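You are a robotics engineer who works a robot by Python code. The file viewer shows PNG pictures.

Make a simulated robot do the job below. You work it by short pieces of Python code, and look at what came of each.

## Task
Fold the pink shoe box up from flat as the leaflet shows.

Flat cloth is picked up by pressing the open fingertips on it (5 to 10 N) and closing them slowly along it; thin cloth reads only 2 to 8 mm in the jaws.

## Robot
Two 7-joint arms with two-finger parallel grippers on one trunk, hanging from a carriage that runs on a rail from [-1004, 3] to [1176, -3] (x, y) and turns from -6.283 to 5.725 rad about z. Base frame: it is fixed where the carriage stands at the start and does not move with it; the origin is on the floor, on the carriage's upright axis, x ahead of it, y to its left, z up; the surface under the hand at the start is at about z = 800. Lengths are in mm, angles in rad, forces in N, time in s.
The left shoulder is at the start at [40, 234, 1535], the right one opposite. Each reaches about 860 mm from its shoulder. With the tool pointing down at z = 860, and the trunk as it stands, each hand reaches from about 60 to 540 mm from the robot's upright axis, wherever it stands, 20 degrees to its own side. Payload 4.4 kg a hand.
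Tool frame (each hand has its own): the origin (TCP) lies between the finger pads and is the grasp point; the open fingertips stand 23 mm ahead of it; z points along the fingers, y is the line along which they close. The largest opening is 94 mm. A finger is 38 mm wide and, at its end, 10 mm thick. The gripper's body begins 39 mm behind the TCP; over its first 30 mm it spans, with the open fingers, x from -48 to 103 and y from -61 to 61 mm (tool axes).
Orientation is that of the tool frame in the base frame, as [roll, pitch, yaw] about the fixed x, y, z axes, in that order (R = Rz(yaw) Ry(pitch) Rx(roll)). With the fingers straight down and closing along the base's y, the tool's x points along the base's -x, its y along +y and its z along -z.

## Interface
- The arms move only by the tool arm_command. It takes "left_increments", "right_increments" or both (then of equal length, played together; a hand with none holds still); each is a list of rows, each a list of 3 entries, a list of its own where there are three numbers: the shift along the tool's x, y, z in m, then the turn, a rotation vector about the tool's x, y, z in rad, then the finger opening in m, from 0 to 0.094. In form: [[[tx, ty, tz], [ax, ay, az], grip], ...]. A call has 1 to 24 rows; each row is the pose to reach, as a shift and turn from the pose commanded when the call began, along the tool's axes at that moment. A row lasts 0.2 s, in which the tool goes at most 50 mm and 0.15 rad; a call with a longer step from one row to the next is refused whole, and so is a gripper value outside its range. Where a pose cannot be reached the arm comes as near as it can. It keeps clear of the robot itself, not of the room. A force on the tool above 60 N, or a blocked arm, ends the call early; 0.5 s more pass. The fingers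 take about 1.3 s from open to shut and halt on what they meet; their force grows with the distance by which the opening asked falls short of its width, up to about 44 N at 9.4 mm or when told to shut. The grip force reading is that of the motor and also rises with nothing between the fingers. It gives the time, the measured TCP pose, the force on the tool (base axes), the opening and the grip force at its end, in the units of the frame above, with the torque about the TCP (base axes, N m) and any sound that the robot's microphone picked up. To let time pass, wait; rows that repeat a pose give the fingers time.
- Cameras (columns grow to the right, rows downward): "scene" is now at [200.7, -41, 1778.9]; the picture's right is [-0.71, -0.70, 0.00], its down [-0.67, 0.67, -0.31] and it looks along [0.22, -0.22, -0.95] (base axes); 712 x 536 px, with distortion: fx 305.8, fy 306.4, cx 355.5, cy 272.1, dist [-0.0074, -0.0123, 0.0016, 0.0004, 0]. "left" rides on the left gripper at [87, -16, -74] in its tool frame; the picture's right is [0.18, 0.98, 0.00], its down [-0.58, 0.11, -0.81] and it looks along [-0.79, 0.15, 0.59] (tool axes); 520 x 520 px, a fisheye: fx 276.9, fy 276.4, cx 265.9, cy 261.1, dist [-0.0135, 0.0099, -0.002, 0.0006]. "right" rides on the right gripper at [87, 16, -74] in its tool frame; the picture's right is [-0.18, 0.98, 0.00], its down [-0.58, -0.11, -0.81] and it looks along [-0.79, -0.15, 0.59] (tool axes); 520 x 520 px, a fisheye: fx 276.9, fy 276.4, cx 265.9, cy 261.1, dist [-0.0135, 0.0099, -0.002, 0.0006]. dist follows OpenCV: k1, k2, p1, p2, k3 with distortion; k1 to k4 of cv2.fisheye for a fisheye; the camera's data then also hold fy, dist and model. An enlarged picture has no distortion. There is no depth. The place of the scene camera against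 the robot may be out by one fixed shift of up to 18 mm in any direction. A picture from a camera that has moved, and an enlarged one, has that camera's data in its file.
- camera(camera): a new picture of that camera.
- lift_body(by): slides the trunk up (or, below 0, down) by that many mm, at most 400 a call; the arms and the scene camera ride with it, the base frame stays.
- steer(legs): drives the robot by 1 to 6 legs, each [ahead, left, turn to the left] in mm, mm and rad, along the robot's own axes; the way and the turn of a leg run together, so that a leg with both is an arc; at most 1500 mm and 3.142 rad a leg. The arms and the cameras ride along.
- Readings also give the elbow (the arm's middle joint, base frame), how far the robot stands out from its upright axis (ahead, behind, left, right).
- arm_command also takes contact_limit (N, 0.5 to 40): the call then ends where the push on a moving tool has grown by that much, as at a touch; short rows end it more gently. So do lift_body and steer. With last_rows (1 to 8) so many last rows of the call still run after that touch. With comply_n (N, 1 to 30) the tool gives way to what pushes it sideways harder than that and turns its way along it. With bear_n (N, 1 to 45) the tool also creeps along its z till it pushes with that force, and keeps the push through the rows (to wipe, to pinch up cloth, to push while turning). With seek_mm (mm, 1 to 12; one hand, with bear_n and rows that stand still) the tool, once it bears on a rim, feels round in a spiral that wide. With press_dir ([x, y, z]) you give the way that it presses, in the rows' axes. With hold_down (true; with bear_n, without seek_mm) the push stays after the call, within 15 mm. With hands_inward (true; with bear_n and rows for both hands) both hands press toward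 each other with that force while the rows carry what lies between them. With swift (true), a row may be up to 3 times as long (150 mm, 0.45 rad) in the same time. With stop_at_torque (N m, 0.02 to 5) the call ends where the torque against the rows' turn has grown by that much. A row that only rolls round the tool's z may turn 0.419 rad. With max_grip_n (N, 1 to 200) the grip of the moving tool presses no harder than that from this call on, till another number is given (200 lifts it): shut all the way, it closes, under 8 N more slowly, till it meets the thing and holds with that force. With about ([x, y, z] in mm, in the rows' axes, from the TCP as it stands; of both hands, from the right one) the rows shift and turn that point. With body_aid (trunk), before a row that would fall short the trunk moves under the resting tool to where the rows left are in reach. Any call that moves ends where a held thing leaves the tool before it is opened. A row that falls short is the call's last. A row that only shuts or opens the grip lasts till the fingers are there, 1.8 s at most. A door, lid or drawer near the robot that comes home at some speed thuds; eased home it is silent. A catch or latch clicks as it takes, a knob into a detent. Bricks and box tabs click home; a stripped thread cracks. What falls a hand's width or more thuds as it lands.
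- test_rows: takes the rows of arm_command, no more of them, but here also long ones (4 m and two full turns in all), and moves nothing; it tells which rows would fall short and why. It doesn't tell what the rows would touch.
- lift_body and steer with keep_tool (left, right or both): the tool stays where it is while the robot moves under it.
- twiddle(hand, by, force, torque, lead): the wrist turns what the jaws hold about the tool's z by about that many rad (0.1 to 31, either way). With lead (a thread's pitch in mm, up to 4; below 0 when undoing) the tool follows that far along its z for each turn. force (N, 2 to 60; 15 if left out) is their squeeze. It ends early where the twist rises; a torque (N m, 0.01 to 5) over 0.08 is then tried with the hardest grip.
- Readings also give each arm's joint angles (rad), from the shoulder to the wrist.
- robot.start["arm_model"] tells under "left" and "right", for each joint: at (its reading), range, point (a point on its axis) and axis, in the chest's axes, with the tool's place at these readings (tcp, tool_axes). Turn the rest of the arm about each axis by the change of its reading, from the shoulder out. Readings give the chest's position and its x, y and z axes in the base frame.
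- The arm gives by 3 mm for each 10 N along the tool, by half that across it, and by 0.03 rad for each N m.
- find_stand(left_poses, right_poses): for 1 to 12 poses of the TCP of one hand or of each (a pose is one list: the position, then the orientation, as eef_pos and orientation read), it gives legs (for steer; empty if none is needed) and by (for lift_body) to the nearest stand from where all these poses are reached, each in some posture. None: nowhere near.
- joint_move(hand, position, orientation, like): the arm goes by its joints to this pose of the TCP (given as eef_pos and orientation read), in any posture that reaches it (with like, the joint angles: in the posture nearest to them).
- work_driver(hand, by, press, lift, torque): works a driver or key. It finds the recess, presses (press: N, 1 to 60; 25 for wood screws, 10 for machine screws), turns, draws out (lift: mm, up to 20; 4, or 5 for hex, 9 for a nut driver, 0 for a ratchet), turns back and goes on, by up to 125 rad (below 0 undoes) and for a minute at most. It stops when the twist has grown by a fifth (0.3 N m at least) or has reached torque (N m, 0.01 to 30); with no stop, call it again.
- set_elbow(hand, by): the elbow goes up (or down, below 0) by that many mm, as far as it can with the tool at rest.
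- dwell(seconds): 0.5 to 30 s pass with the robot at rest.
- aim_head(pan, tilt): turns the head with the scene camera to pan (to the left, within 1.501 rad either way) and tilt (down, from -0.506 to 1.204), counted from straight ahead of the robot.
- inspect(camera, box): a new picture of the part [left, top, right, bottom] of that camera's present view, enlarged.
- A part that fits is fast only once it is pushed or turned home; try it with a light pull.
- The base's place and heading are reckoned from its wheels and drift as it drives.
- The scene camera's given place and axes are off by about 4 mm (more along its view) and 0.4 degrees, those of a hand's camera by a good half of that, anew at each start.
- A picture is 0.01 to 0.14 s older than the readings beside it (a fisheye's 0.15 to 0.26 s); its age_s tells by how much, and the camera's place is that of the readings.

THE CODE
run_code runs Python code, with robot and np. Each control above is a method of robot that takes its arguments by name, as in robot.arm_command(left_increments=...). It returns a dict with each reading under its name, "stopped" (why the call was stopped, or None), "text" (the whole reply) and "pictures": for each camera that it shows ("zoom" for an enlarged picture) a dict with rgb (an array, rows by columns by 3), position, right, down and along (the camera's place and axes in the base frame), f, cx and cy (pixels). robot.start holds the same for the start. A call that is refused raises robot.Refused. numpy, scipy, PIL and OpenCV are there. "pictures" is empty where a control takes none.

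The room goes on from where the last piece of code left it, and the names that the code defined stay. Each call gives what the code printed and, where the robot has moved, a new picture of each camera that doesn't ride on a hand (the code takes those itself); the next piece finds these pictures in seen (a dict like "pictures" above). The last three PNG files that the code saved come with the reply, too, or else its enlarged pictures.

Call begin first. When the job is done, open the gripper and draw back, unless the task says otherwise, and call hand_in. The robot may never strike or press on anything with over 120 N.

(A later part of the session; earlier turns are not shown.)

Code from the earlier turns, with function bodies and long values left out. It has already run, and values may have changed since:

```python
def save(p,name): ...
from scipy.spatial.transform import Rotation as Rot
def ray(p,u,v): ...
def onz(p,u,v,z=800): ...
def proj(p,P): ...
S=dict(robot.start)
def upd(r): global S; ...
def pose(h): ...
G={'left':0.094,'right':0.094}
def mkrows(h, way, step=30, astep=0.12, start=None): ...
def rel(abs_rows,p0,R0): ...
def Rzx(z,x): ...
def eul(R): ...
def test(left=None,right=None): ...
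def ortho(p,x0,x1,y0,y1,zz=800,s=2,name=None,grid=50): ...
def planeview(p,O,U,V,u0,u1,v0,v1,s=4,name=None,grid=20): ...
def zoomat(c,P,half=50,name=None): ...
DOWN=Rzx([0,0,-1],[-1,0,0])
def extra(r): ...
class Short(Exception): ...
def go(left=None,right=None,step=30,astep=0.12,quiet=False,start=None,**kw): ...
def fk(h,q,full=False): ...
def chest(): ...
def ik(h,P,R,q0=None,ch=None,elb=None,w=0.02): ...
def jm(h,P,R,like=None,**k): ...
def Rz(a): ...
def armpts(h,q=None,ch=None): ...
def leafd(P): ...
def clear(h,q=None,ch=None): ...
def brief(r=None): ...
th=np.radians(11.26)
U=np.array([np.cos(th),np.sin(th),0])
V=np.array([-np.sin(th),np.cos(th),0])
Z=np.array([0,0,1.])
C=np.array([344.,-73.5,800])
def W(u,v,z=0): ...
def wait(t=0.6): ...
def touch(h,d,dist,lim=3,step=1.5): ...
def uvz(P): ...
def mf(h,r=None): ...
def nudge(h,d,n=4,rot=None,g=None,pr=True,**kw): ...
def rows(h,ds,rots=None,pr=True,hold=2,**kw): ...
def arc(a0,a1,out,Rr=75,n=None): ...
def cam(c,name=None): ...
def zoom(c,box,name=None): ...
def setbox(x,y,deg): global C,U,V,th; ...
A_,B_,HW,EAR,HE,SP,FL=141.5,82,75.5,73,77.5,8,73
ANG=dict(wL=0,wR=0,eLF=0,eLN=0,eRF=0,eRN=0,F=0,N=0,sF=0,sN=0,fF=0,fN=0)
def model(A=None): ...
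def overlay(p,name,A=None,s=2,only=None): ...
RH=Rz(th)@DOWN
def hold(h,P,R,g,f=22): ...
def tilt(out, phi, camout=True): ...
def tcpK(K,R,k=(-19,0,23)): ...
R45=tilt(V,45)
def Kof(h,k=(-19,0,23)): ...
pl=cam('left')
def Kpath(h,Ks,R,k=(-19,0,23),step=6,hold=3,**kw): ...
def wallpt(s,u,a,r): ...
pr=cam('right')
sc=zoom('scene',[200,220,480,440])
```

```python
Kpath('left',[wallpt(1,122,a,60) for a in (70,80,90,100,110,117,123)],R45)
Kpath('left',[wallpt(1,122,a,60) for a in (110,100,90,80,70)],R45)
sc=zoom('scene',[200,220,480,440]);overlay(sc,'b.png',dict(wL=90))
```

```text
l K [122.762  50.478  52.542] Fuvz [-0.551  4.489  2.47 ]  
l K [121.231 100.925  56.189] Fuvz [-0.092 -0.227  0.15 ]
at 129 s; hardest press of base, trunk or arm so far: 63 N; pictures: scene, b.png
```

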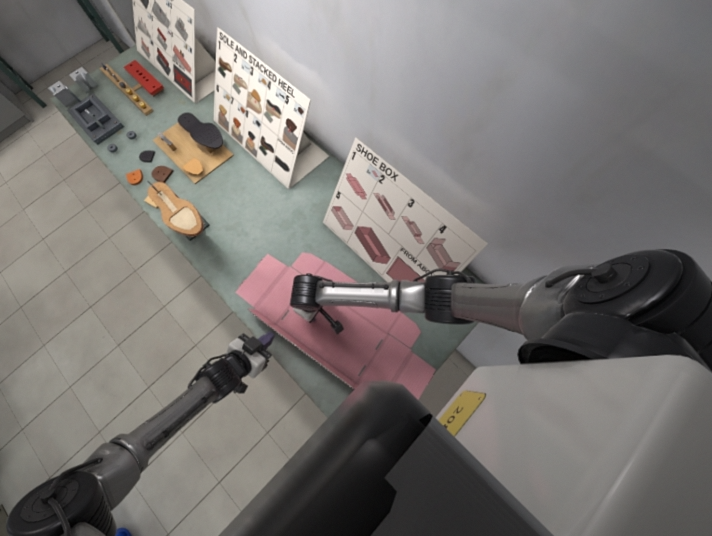

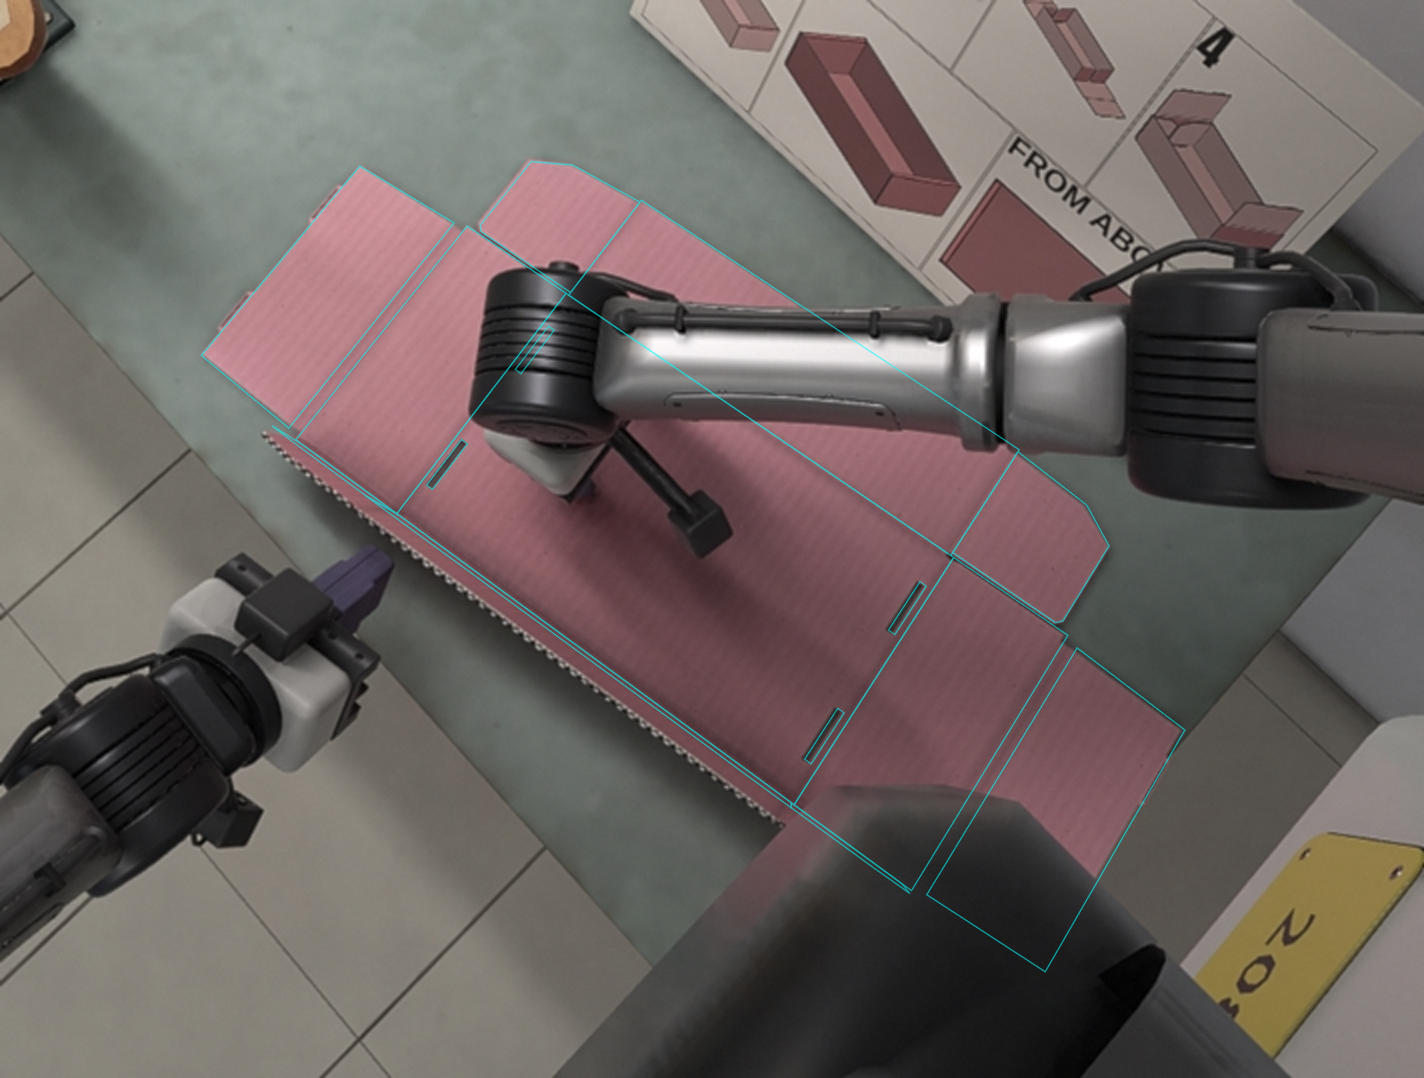

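```python
Kpath('left',[wallpt(1,122,a,60) for a in (80,90,100,110,120,127,134)],R45)
Kpath('left',[wallpt(1,122,a,60) for a in (120,110,100,90,80,70)],R45)
sc=zoomat('scene',W(0,60,30),90);overlay(sc,'b.png',dict(wL=90))
```

```text
l K [122.238  43.315  47.197] Fuvz [-0.855  2.746  4.68 ]  
l K [122.669  98.765  56.171] Fuvz [-0.183  0.053 -0.22 ]
at 136 s; hardest press of base, trunk or arm so far: 63 N; pictures: scene, b.png
```

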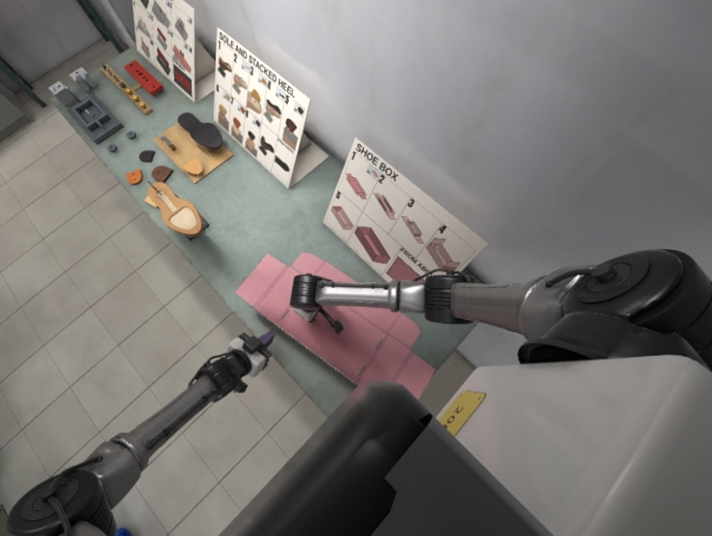

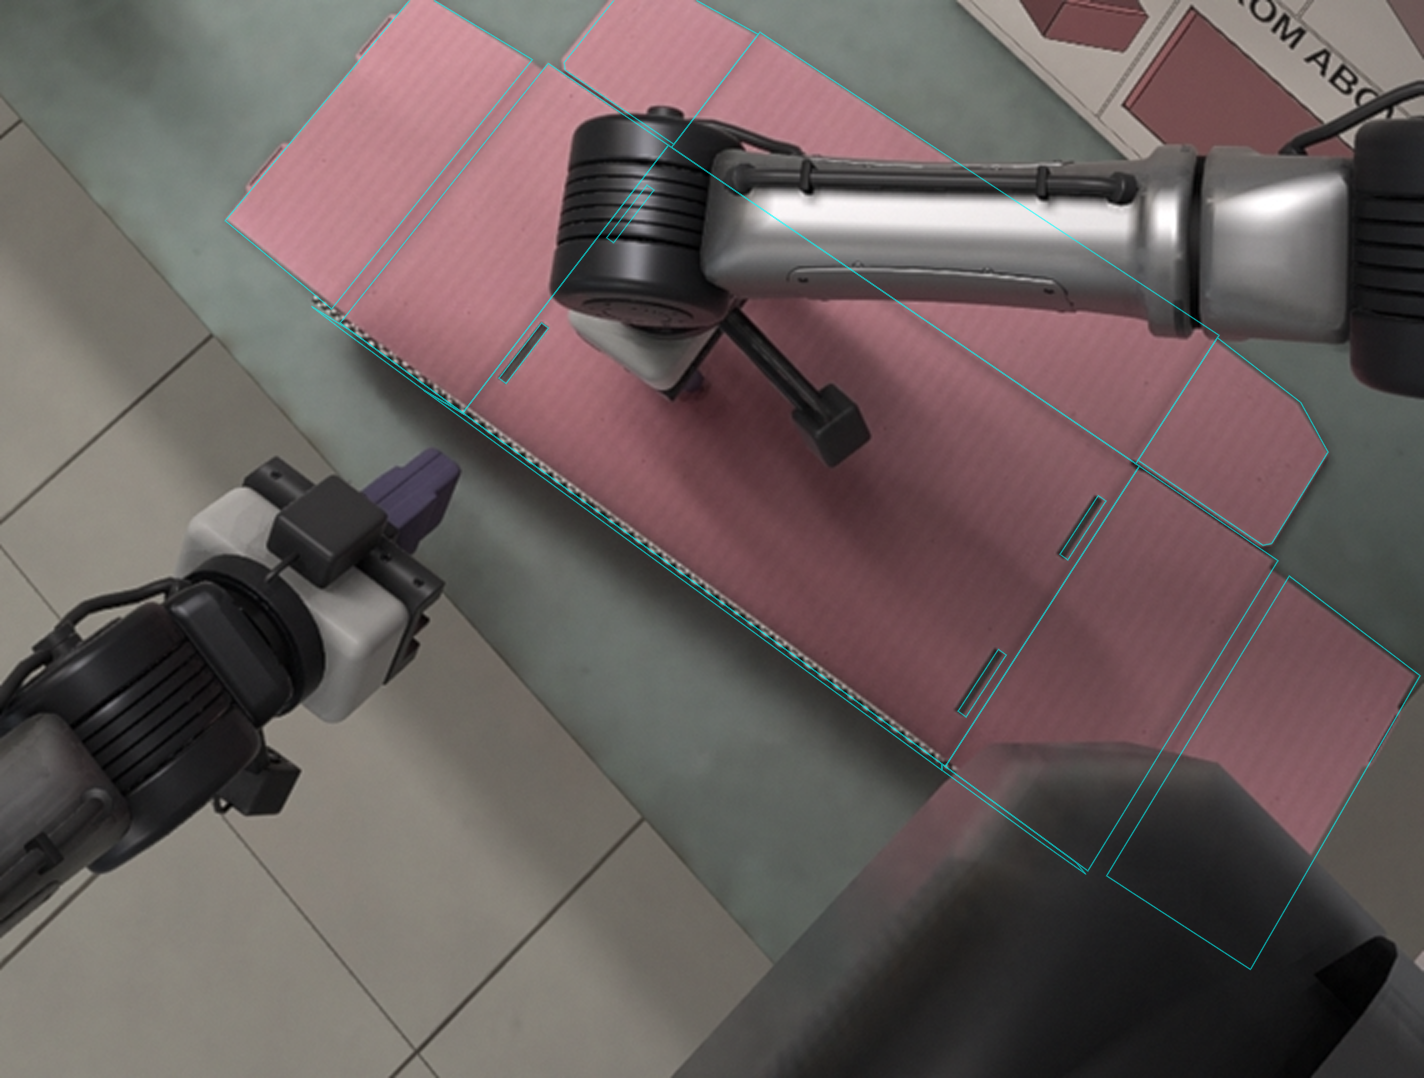

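```python
ANG['wL']=92
go(left=[(tcpK(W(100,140,120),R45),R45,None)],right=[(pose('right')[0]+[0,0,110],RH,None)],quiet=True)
go(right=([290,-170,985],DOWN,None))
go(right=([200,-220,1010],Rz(-0.3)@DOWN,None))
Rp=Rz(th)@DOWN
go(left=[(W(0,81,140),Rp,0.05)],astep=0.14)
def spin(P0,R0,c0,c1,ang,n,z,bulge=0):
    # carry a held blank: centre from c0 to c1, turning by ang
    out=[]
    for i in range(1,n+1):
        s=i/n;c=c0+(c1-c0)*s+np.array([0,bulge*np.sin(np.pi*s),z]);Q=Rz(ang*s)
        out.append((c+Q@(P0-c0),Q@R0,None))
    return out
way=spin(W(0,81,53),Rp,C,np.array([330,-28,800.]),-np.pi-th,12,80,bulge=70)
print(test(left=way))
```

```text
l [394.7 121.3 922.5] [3.14  0.782 1.751] F [-0.1 -0.3 -0.1] w 0.0 34.3 el [ 312.  441. 1280.]
r [ 291.6 -168.5  986.3] [3.14  0.003 3.138] F [ 0.3  0.1 -0.3] w 50.0 0.0 el [  51. -384. 1092.]
  stopped None t 138.7 []
  clr {'leaf': 63, 'wall': 45}
l [394.7 121.3 921.6] [3.14  0.782 1.751] F [-0.5  0.3  0. ] w 0.0 34.5 el [ 312.  441. 1280.]
r [ 200.2 -219.8 1009.2] [-3.137 -0.005  2.843] F [ 0.3 -0.4  0.4] w 50.0 0.1 el [ -47. -422. 1123.]
  stopped None t 140.0 []
  clr {'leaf': 136, 'wall': 7}
l [311.8  13.6 939.8] [ 3.139 -0.001 -2.967] F [ 0.7 -0.4 -0.1] w 49.8 0.0 el [ 249.  332. 1138.]
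r [ 199.7 -218.2 1007.5] [-3.137 -0.004  2.843] F [-0.1  0.4  0.4] w 50.0 0.0 el [ -53. -421. 1125.]
  stopped None t 143.7 []
  clr {'leaf': 136, 'wall': 7}
left hand would fall short: row 12 (row 12: the arm would meet the robot's body; short by 5.0 mm and 1.047 rad; another posture of the arm reaches the last pose; with body_aid the robot looks for a place from which the rows are in reach)
at 144 s; hardest press of base, trunk or arm so far: 63 N; pictures: scene
```

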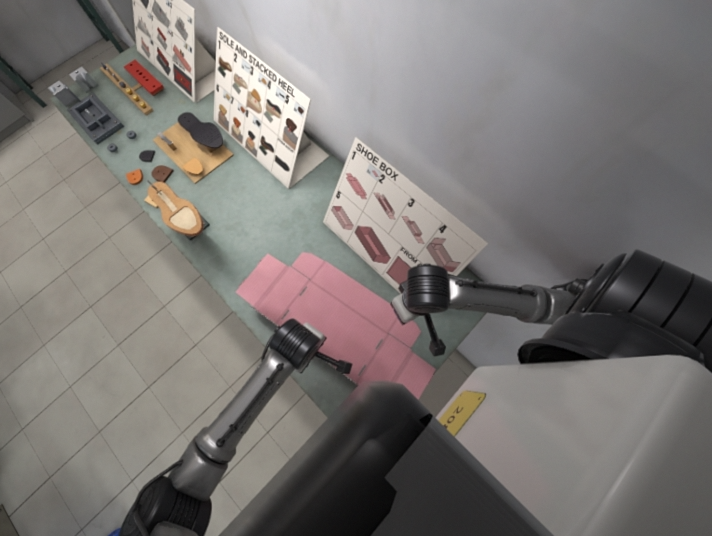

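```python
r=upd(robot.set_elbow(hand='right',by=-45));brief(r)
def gor(way,step=25,astep=0.1,n=3,lim=35,**kw):
    # guarded free move of the right arm
    if isinstance(way,tuple): way=[way]
    st=pose('right');A=mkrows('right',way,step,astep)
    for i in range(0,len(A),n):
        r=upd(robot.arm_command(right_increments=rel(A[i:i+n],*st),**kw));st=A[i:i+n][-1][:2];G['right']=A[i:i+n][-1][2]
        if r['stopped'] or 'out of reach' in r['text']: brief(r);raise Short()
        c=clear('right')
        if c['wall']<lim+25:
            upd(robot.set_elbow(hand='right',by=-25));c=clear('right');print('elbow lowered',c)
        if min(c['wall'],c['leaf']+10)<lim: brief();raise Short()
    brief(r);return r
gor(([90,-215,960],Rz(-0.6)@DOWN,None))
print(test(left=way))
```

```text
l [310.6  12.8 941.6] [ 3.139 -0.001 -2.967] F [ 1.3 -0.8  0. ] w 49.8 0.0 el [ 246.  331. 1139.]
r [ 199.7 -218.1 1007.5] [-3.138 -0.005  2.843] F [ 0.3 -0.5 -0.1] w 50.0 0.2 el [ -90. -344. 1103.]
  stopped None t 144.9 ['right hand out of reach, approached as far as the arm can: row 1']
  clr {'leaf': 141, 'wall': 82}
l [310.5  12.6 941.6] [ 3.139 -0.001 -2.967] F [-0.3  0.2 -0.4] w 49.8 0.0 el [ 246.  331. 1139.]
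r [  89.8 -216.   960. ] [-3.14   0.004  2.544] F [0.  0.1 0. ] w 50.0 0.2 el [-218. -319. 1176.]
  stopped None t 146.7 []
  clr {'leaf': 140, 'wall': 108}
left hand would fall short: row 12 (row 12: the arm would meet the robot's body; short by 4.0 mm and 1.03 rad; another posture of the arm reaches the last pose; with body_aid the robot looks for a place from which the rows are in reach)
at 147 s; hardest press of base, trunk or arm so far: 63 N; pictures: scene
```

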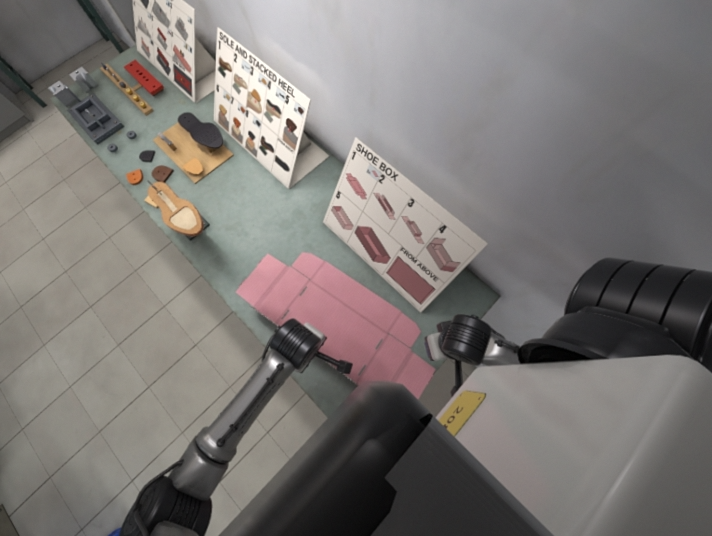

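```python
def rel(abs_rows,p0,R0):
    out=[];prev=np.zeros(3)
    for p,R,g in abs_rows:
        rv=Rot.from_matrix(R0.T@R).as_rotvec();n=np.linalg.norm(rv)
        if n>1e-6:
            alt=rv*(1-2*np.pi/n)
            if np.linalg.norm(alt-prev)<np.linalg.norm(rv-prev): rv=alt
        prev=rv
        out.append([list(map(float,R0.T@(p-p0)/1000)),list(map(float,rv)),float(g)])
    return out
print(test(left=way))
go(left=(W(0,81,55),Rp,0.05),step=15)
pl=cam('left');overlay(pl,'a.png')
```

```text
every row is in reach
l [311.5  15.1 855.8] [-3.137  0.003 -2.964] F [ 0.5 -0.7  0.9] w 49.8 0.0 el [ 225.  313. 1118.]
r [  89.2 -215.9  960.3] [-3.14   0.004  2.546] F [-0.2 -0.1 -0.6] w 50.0 0.0 el [-218. -320. 1176.]
  stopped None t 148.4 []
  clr {'leaf': 140, 'wall': 108}
at 148 s; hardest press of base, trunk or arm so far: 63 N; pictures: scene, a.png
```

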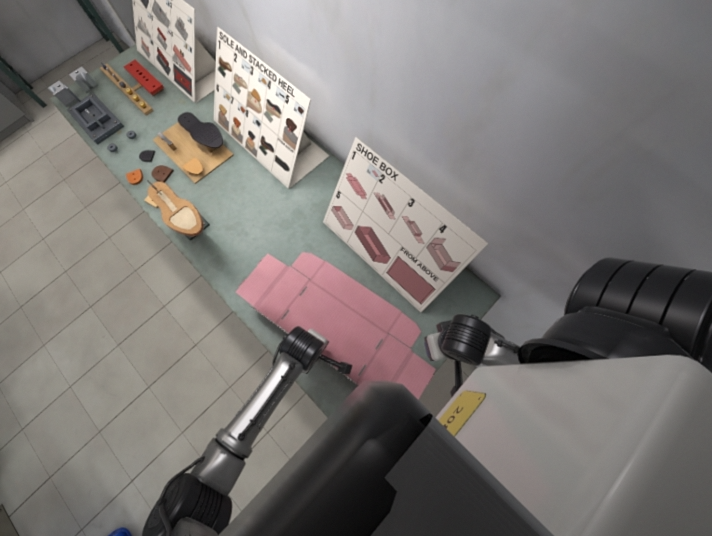

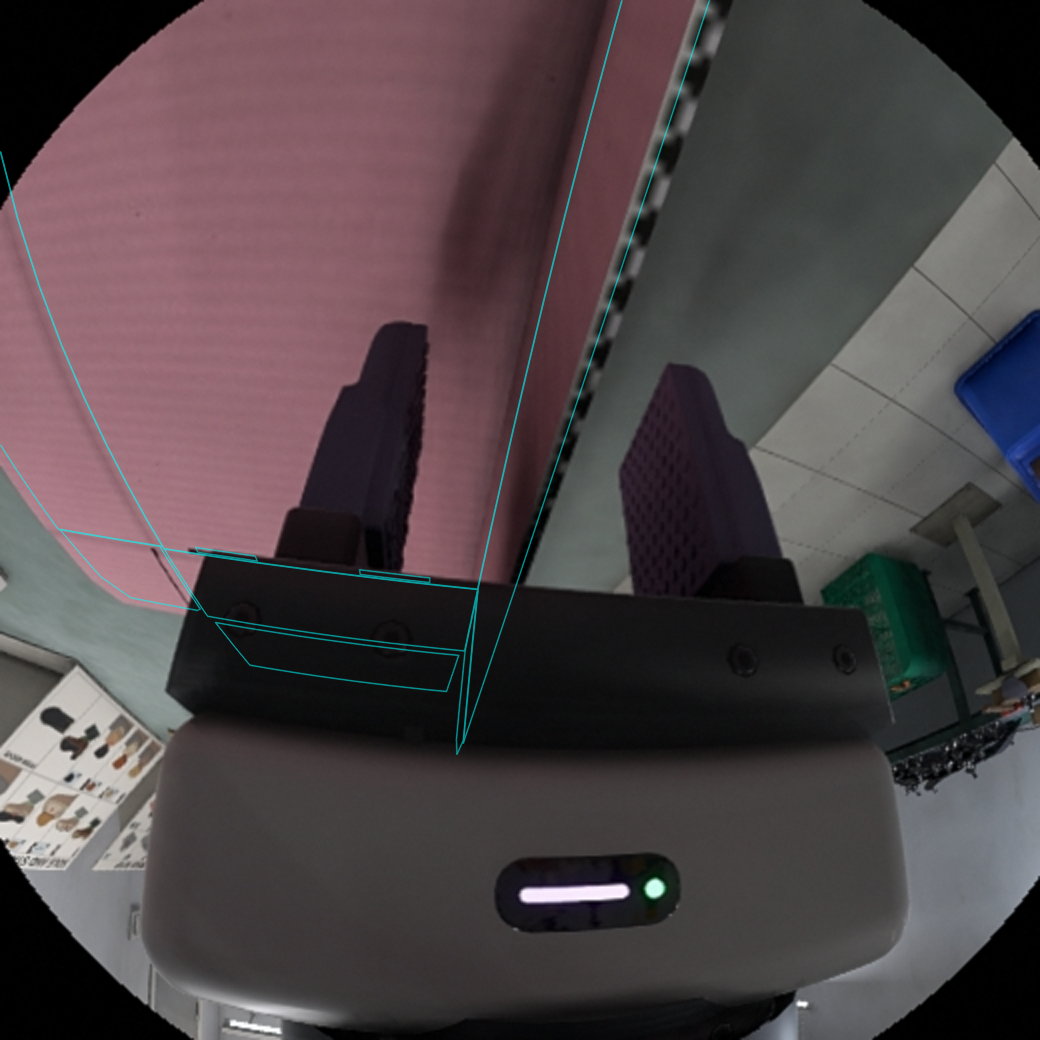

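```python
def grip(h,g,n=2,**kw):
    G[h]=g
    r=upd(robot.arm_command(**{h+'_increments':[[[0,0,0],[0,0,0],g]]*n},**kw))
    print(h,'w',r[h+'_gripper_width'],r[h+'_gripper_force'],'F',mf(h,r),r['stopped'] or '',extra(r) or '');return r
grip('left',0.012)
grip('left',0.0,n=4,max_grip_n=15)
P0,R0=pose('left')
go(left=[(P0+[0,0,75],R0,None)]*4,step=8)
print(mf('left'),S['left_ft_torque'])
pl=cam('left','a.png')
```

```text
left w 11.9 0.0 F [ 0.24  0.15 -0.33]  
left w 2.7 14.4 F [-0.12 -0.09 -0.17]  
l [311.7  12.8 929.5] [-3.138  0.003 -2.964] F [ 0.4  0.1 -0.8] w 2.7 14.8 el [ 244.  332. 1134.]
r [  89.  -215.9  960.3] [-3.14   0.004  2.546] F [0.2 1.  0.1] w 50.0 0.0 el [-218. -320. 1176.]
  stopped None t 154.3 []
  clr {'leaf': 140, 'wall': 108}
[-0.1   0.16 -0.86] [0.04, -0.02, -0.01]
at 154 s; hardest press of base, trunk or arm so far: 63 N; pictures: scene, a.png
```

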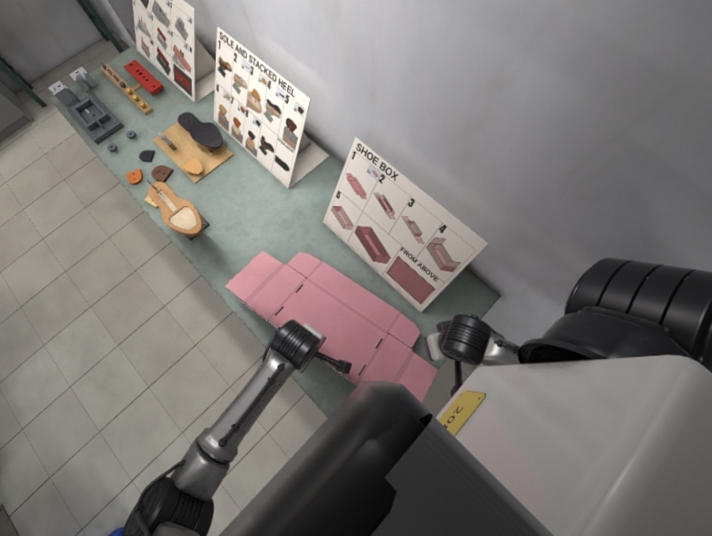

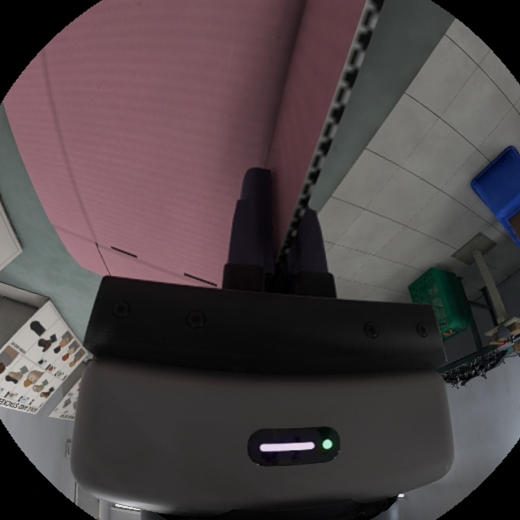

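```python
way=spin(P0,R0,C,np.array([330,-28,800.]),-np.pi-th,24,75,bulge=70)
go(left=way[:12],step=20,astep=0.08)
cam('scene','a.png')
go(left=way[12:],step=20,astep=0.08)
```

```text
l [413.   32.3 930.8] [-3.129  0.006  1.661] F [ 0.7  0.4 -0.5] w 2.7 15.1 el [ 334.  325. 1221.]
r [  89.2 -215.9  960.2] [-3.14   0.004  2.546] F [-0.1 -0.7  0.9] w 50.0 0.0 el [-218. -320. 1176.]
  stopped None t 159.5 []
  clr {'leaf': 140, 'wall': 108}
l [ 329.7 -108.1  929. ] [-3.137  0.004  0.001] F [-0.3 -0.1 -1.4] w 2.7 14.7 el [ 362.  175. 1248.]
r [  89.1 -215.7  960.1] [-3.14   0.004  2.546] F [-0.7  0.8  0.3] w 50.0 0.1 el [-218. -320. 1176.]
  stopped None t 164.7 []
  clr {'leaf': 140, 'wall': 109}
at 165 s; hardest press of base, trunk or arm so far: 63 N; pictures: scene, a.png
```

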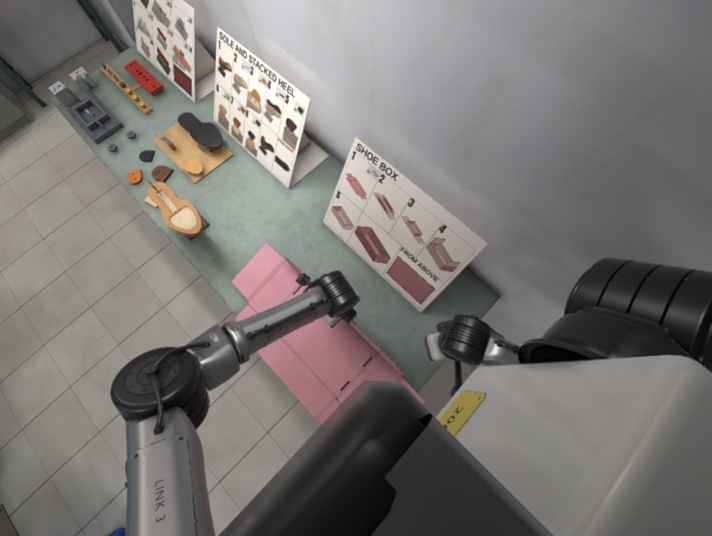

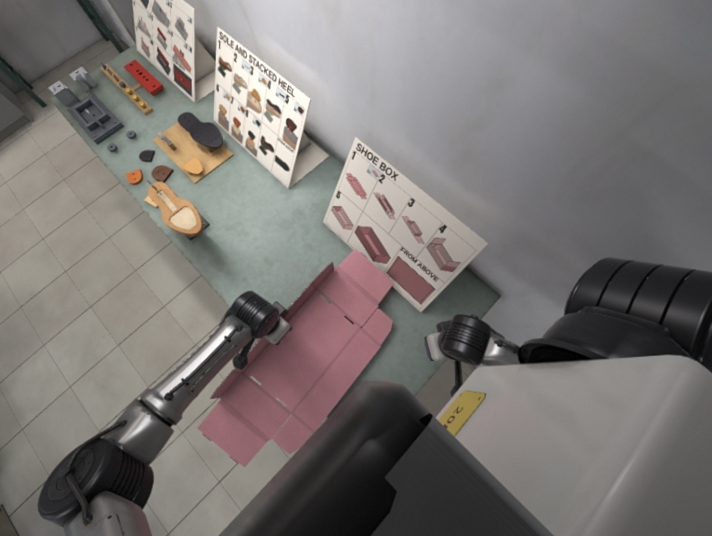

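```python
p,R=pose('left')
go(left=(np.r_[p[:2],866],R,None),step=10,quiet=True)
go(left=(np.r_[p[:2],850],R,None),step=1.5,contact_limit=3)
grip('left',0.04,n=3,max_grip_n=15)
p,R=pose('left')
go(left=[(p+[0,0,90],R,None)],quiet=True)
go(left=[([340,100,970],Rz(-2.3)@DOWN,None),([330,220,950],Rz(-np.pi/2)@DOWN,0.0)],astep=0.14)
sc=zoom('scene',[200,220,480,440])
ortho(sc,0,720,-340,160,name='a.png',zz=803);
```

```text
l [ 328.2 -109.   855.5] [-3.132  0.002 -0.005] F [-0.9  0.  -0.4] w 2.7 14.9 el [ 327.  156. 1201.]
r [  89.  -215.9  960.2] [-3.14   0.004  2.546] F [ 0.3  0.7 -0.3] w 50.0 0.0 el [-218. -320. 1176.]
  stopped stopped in row 11 (left hand): the force on the tool changed by as much as was asked; the commanded pose now lies on the row's line, as far along as the tool got t 169.0 ["stopped in row 11 (left hand): the force on the tool changed by as much as was asked; the commanded pose now lies on the row's line, as far along as the tool got"]
  clr {'leaf': 140, 'wall': 108}
left w 39.6 0.0 F [0.23 0.14 0.04]  
l [332.2 220.  947.7] [3.141 0.009 1.573] F [0.2 0.2 0.1] w 18.7 0.2 el [ 254.  494. 1268.]
r [  89.  -216.1  960.3] [-3.14   0.004  2.546] F [0.  0.  0.2] w 50.0 0.1 el [-218. -320. 1176.]
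  stopped None t 174.5 []
  clr {'leaf': 140, 'wall': 108}
at 175 s; hardest press of base, trunk or arm so far: 63 N; pictures: scene, a.png
```

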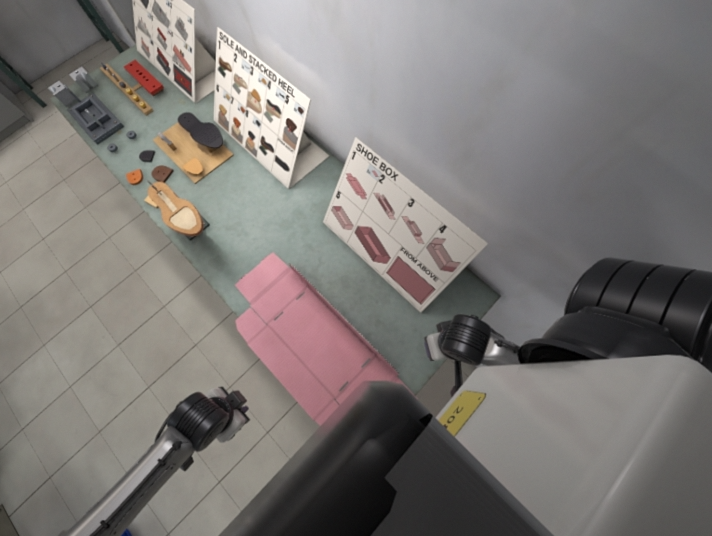

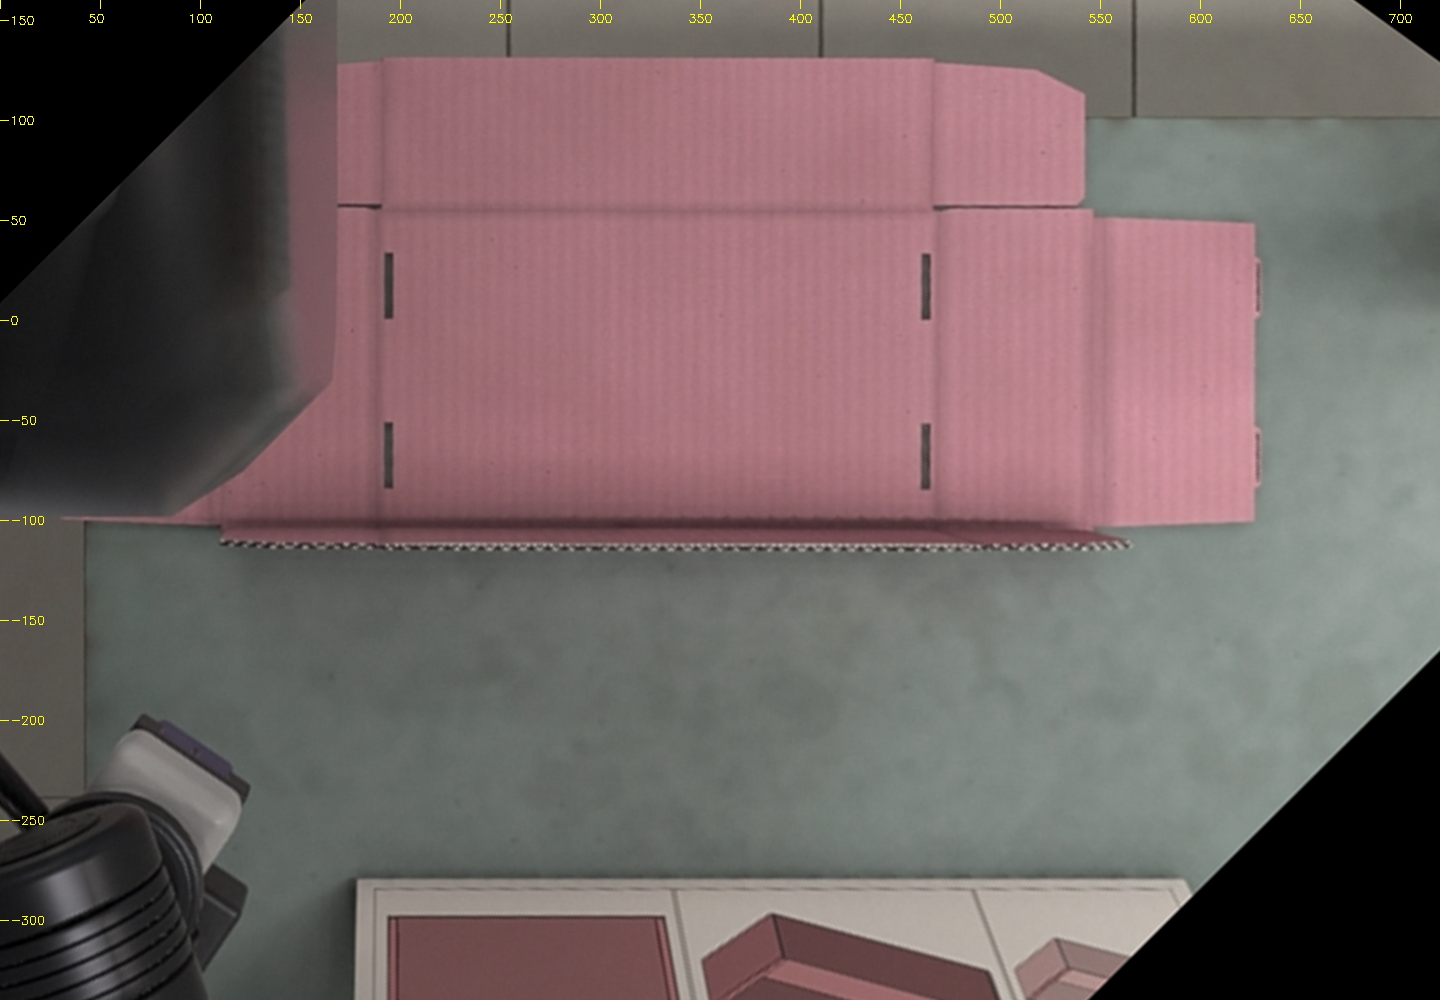

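```python
setbox(328.8,-25.4,0);B_=81;ANG.update(wR=90.5,wL=0)
gor([([250,-120,960],DOWN,0.05),(W(0,-24,130),DOWN,0.05)])
gor((W(0,-24,45),DOWN,0.05))
hold('right',W(0,-24,26),DOWN,0.05)
R45=tilt(V,45)
go(left=[(tcpK(W(10,200,40),R45),R45,0.0),(tcpK(W(10,185,-26),R45),R45,0.0),(tcpK(W(10,144,-26),R45),R45,0.0)],step=20)
print(uvz(Kof('left')))
pl=cam('left');overlay(pl,'a.png')
```

```text
l [331.9 218.1 947.9] [-3.135  0.003  1.574] F [-0.1 -0.3 -0.6] w 0.1 6.9 el [ 257.  494. 1269.]
r [328.7 -50.3 928.9] [-3.14   0.    -3.141] F [-0.2  0.2  0. ] w 50.0 0.0 el [  53. -223. 1060.]
  stopped None t 180.2 []
  clr {'leaf': 145, 'wall': 206}
l [332.1 218.3 948. ] [-3.135  0.003  1.574] F [-0.4  0.5  0.5] w 0.1 6.6 el [ 257.  494. 1269.]
r [330.5 -48.6 846.3] [ 3.141  0.002 -3.141] F [-0.9  0.   0.1] w 50.0 0.1 el [  60. -220. 1062.]
  stopped None t 181.9 []
  clr {'leaf': 146, 'wall': 207}
l [332.1 217.9 947.6] [-3.135  0.003  1.574] F [-0.6  0.6 -0.3] w 0.1 6.5 el [ 257.  494. 1269.]
r [327.9 -49.7 825.8] [ 3.141  0.    -3.141] F [-4.5 -1.5 22.2] w 50.0 0.1 el [  56. -218. 1065.]
  stopped None t 186.4 []
  clr {'leaf': 147, 'wall': 207}
l [338.9 149.9 778.5] [3.141 0.784 1.572] F [ 0.1 -0.3 -0.6] w 0.1 6.7 el [ 186.  418. 1142.]
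r [327.9 -49.6 825.8] [ 3.141  0.    -3.141] F [-3.8 -2.  20.8] w 50.0 0.0 el [  57. -217. 1058.]
  stopped None t 189.7 []
  clr {'leaf': 146, 'wall': 207}
[ 10.149 145.606 -24.37 ]
at 190 s; hardest press of base, trunk or arm so far: 63 N; pictures: scene, a.png
```

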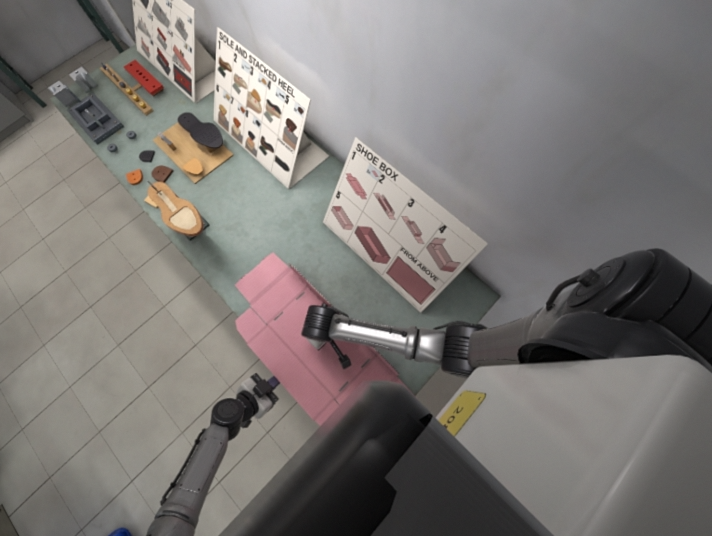

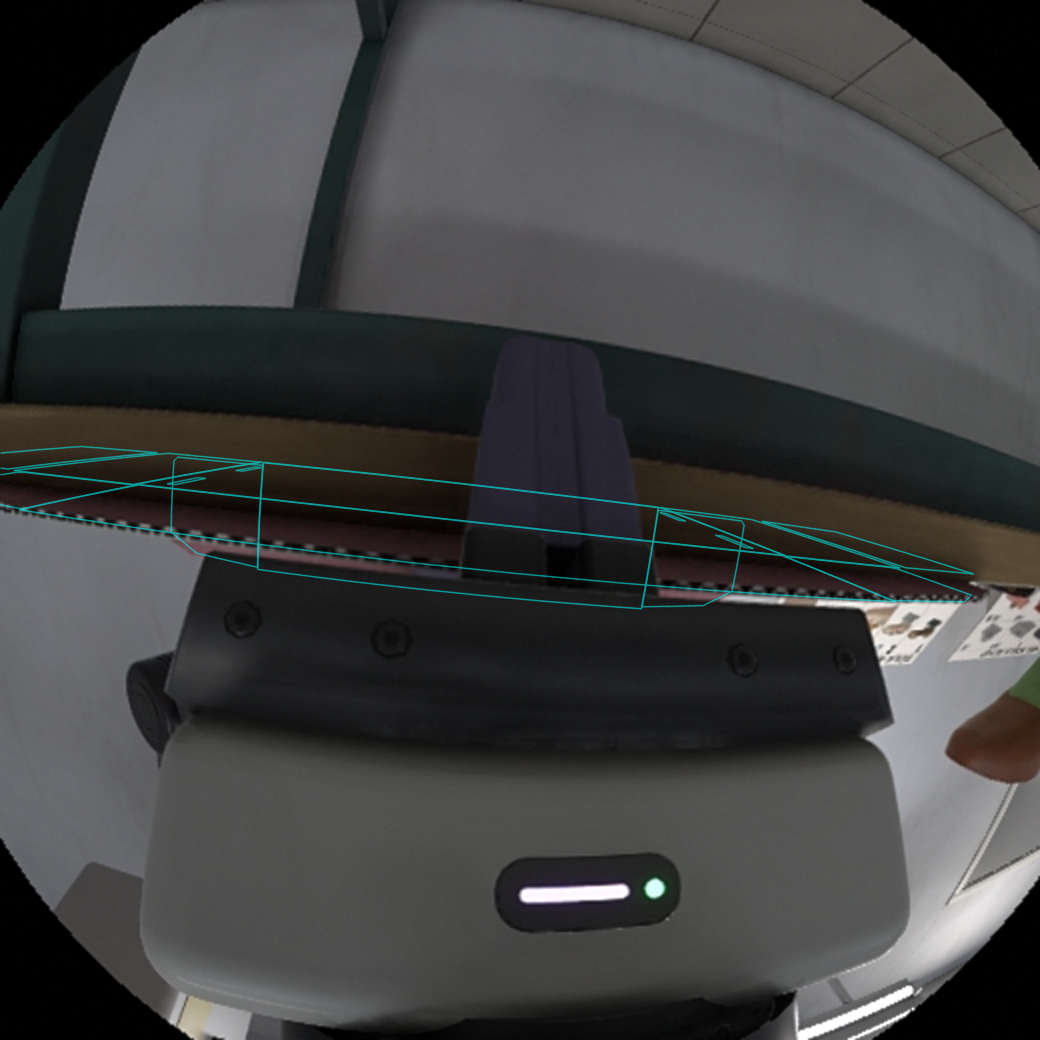

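```python
Kpath('left',[W(10,143,0)]+[wallpt(1,10,a,62) for a in (10,20,30,40,50)],R45)
Kpath('left',[wallpt(1,10,a,61) for a in (60,70,80,90,100,110)],R45)
Kpath('left',[wallpt(1,10,a,60) for a in (118,127)],R45)
k=uvz(Kof('left'));print('ang',np.degrees(np.arctan2(k[2]-1.5,k[1]-B_)))
Kpath('left',[wallpt(1,10,a,60) for a in (120,110,100,90,80,70)],R45)
sc=zoom('scene',[200,220,480,440])
ortho(sc,100,640,-160,160,name='a.png',zz=877,s=2.5);
```

```text
l K [ 11.063 120.92   48.182] Fuvz [ 0.45  3.9  -3.64]  
l K [ 9.566 60.989 59.508] Fuvz [0.01 4.32 0.11]  
l K [ 9.595 42.176 51.457] Fuvz [0.   4.4  3.17]  
ang 127.85264404572929
l K [ 10.522 101.518  55.811] Fuvz [ 0.2   0.05 -0.31]
at 201 s; hardest press of base, trunk or arm so far: 63 N; pictures: scene, a.png
```

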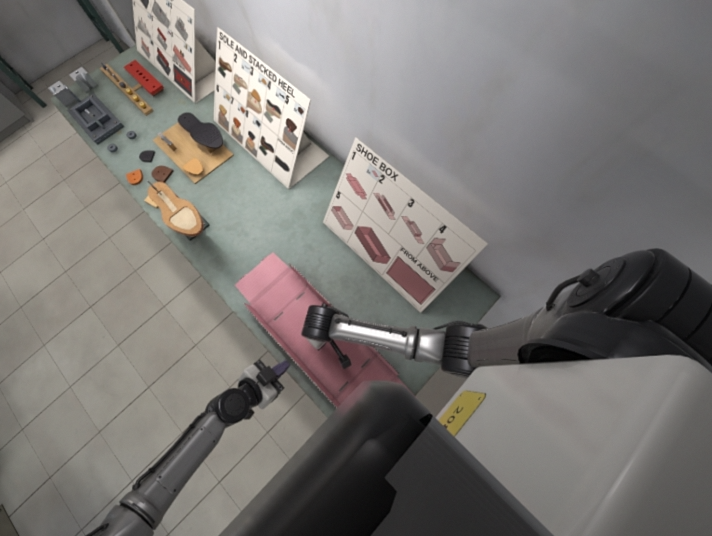

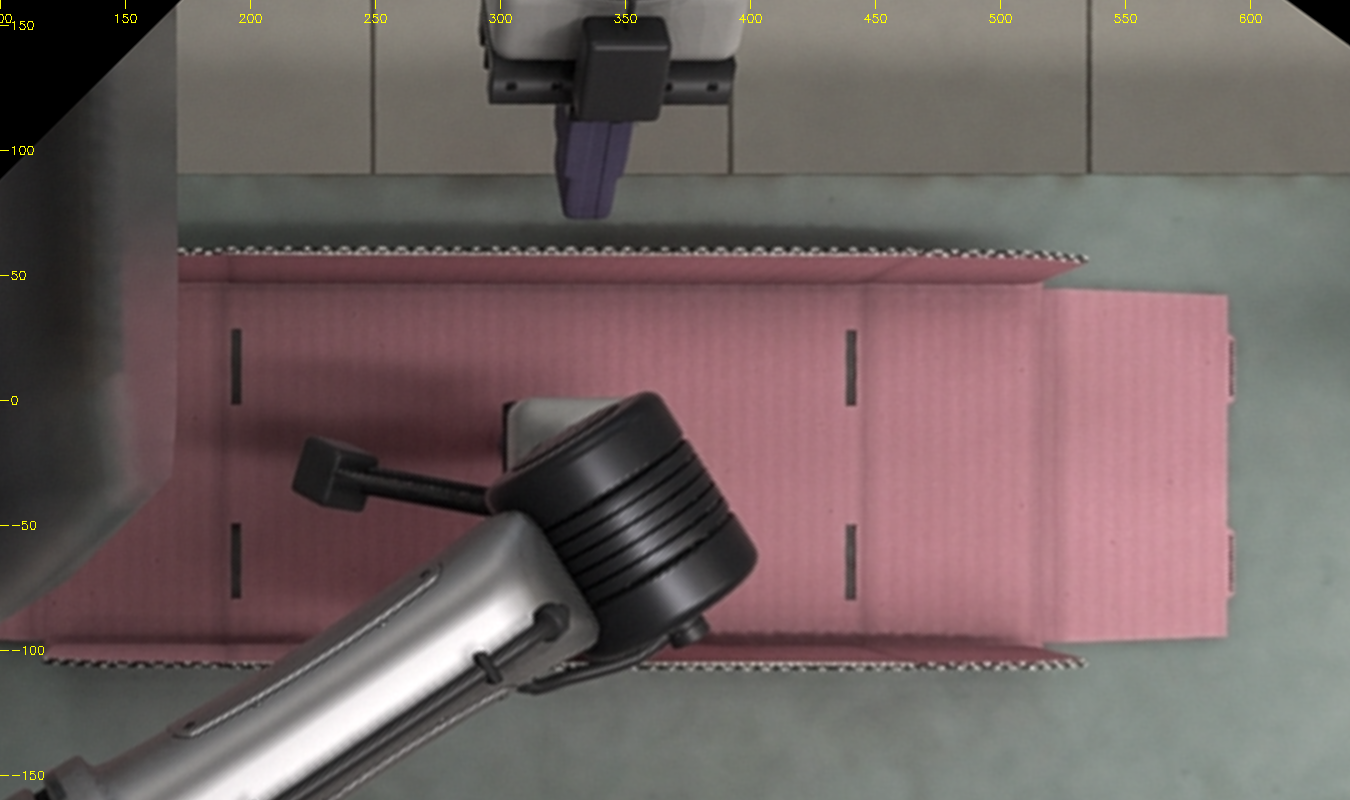

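```python
ANG.update(wL=87,wR=90.3)
RL=Rzx(-Z,V)
go(left=[(tcpK(W(40,150,90),R45),R45,None),(W(170,135,110),RL,None)],quiet=True)
hold('right',W(-45,-10,26),DOWN,0.07)
def earpt(s,t,b,R,r=48,z=46,hx=19,hy=12):
    b=np.radians(b);e=t*U*np.cos(b)-s*V*np.sin(b);n=s*V*np.cos(b)+t*U*np.sin(b)
    a,c=R[:,0]@n,R[:,1]@n
    corner=R[:,0]*hx*np.tanh(a*4)+R[:,1]*hy*np.tanh(c*4)
    sup=hx*abs(a)+hy*abs(c)
    return W(t*138,s*B_,z)+r*e+(corner@e)*e*0.7+n*(sup+1.5)
def earfold(h,s,t,R,b0,b1,back=True,r=48):
    bs=list(np.arange(b0,b1,8))+[b1]
    way=[(earpt(s,t,b,R,r),R,None) for b in bs]
    rr=go(**{h:way+[way[-1]]*3},step=8,quiet=True);F=mf(h,rr)
    print('ear end',uvz(pose(h)[0]),'want',uvz(way[-1][0]),'F',np.array([F@U,F@V,F[2]]),rr['stopped'] or '')
    if back:
        way=[(earpt(s,t,b,R,r),R,None) for b in np.arange(b1,55,-10)]
        go(**{h:way},step=10,quiet=True)
P=earpt(1,1,-15,RL)
go(left=[(P+[0,0,60],RL,None),(P,RL,None)])
earfold('left',1,1,RL,-15,60,back=False)
sc=zoom('scene',[200,220,480,440]);overlay(sc,'a.png',dict(eLF=60))
pl=cam('left');overlay(pl,'b.png',dict(eLF=60))
```

```text
l [498.3 109.6 910.5] [-3.141  0.003  1.573] F [ 1.1 -0.2 -0.2] w 0.1 6.8 el [ 378.  319. 1297.]
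r [283.8 -35.1 826. ] [ 3.141 -0.002 -3.141] F [-3.9 -2.1 19.8] w 69.7 0.0 el [  22. -217. 1062.]
  stopped None t 207.6 []
  clr {'leaf': 168, 'wall': 207}
l [506.6  92.5 845.6] [-3.141  0.003  1.573] F [-0.2  0.2  0.3] w 0.1 6.5 el [ 356.  269. 1237.]
r [283.9 -35.1 826. ] [ 3.141 -0.002 -3.141] F [-4.3 -3.3 20.8] w 69.7 0.1 el [  24. -216. 1066.]
  stopped None t 209.3 []
  clr {'leaf': 168, 'wall': 207}
ear end [186.6  60.5  50. ] want [177.07   56.113  46.   ] F [14.62  9.28  4.18]
at 213 s; hardest press of base, trunk or arm so far: 63 N; pictures: scene, a.png, b.png
```

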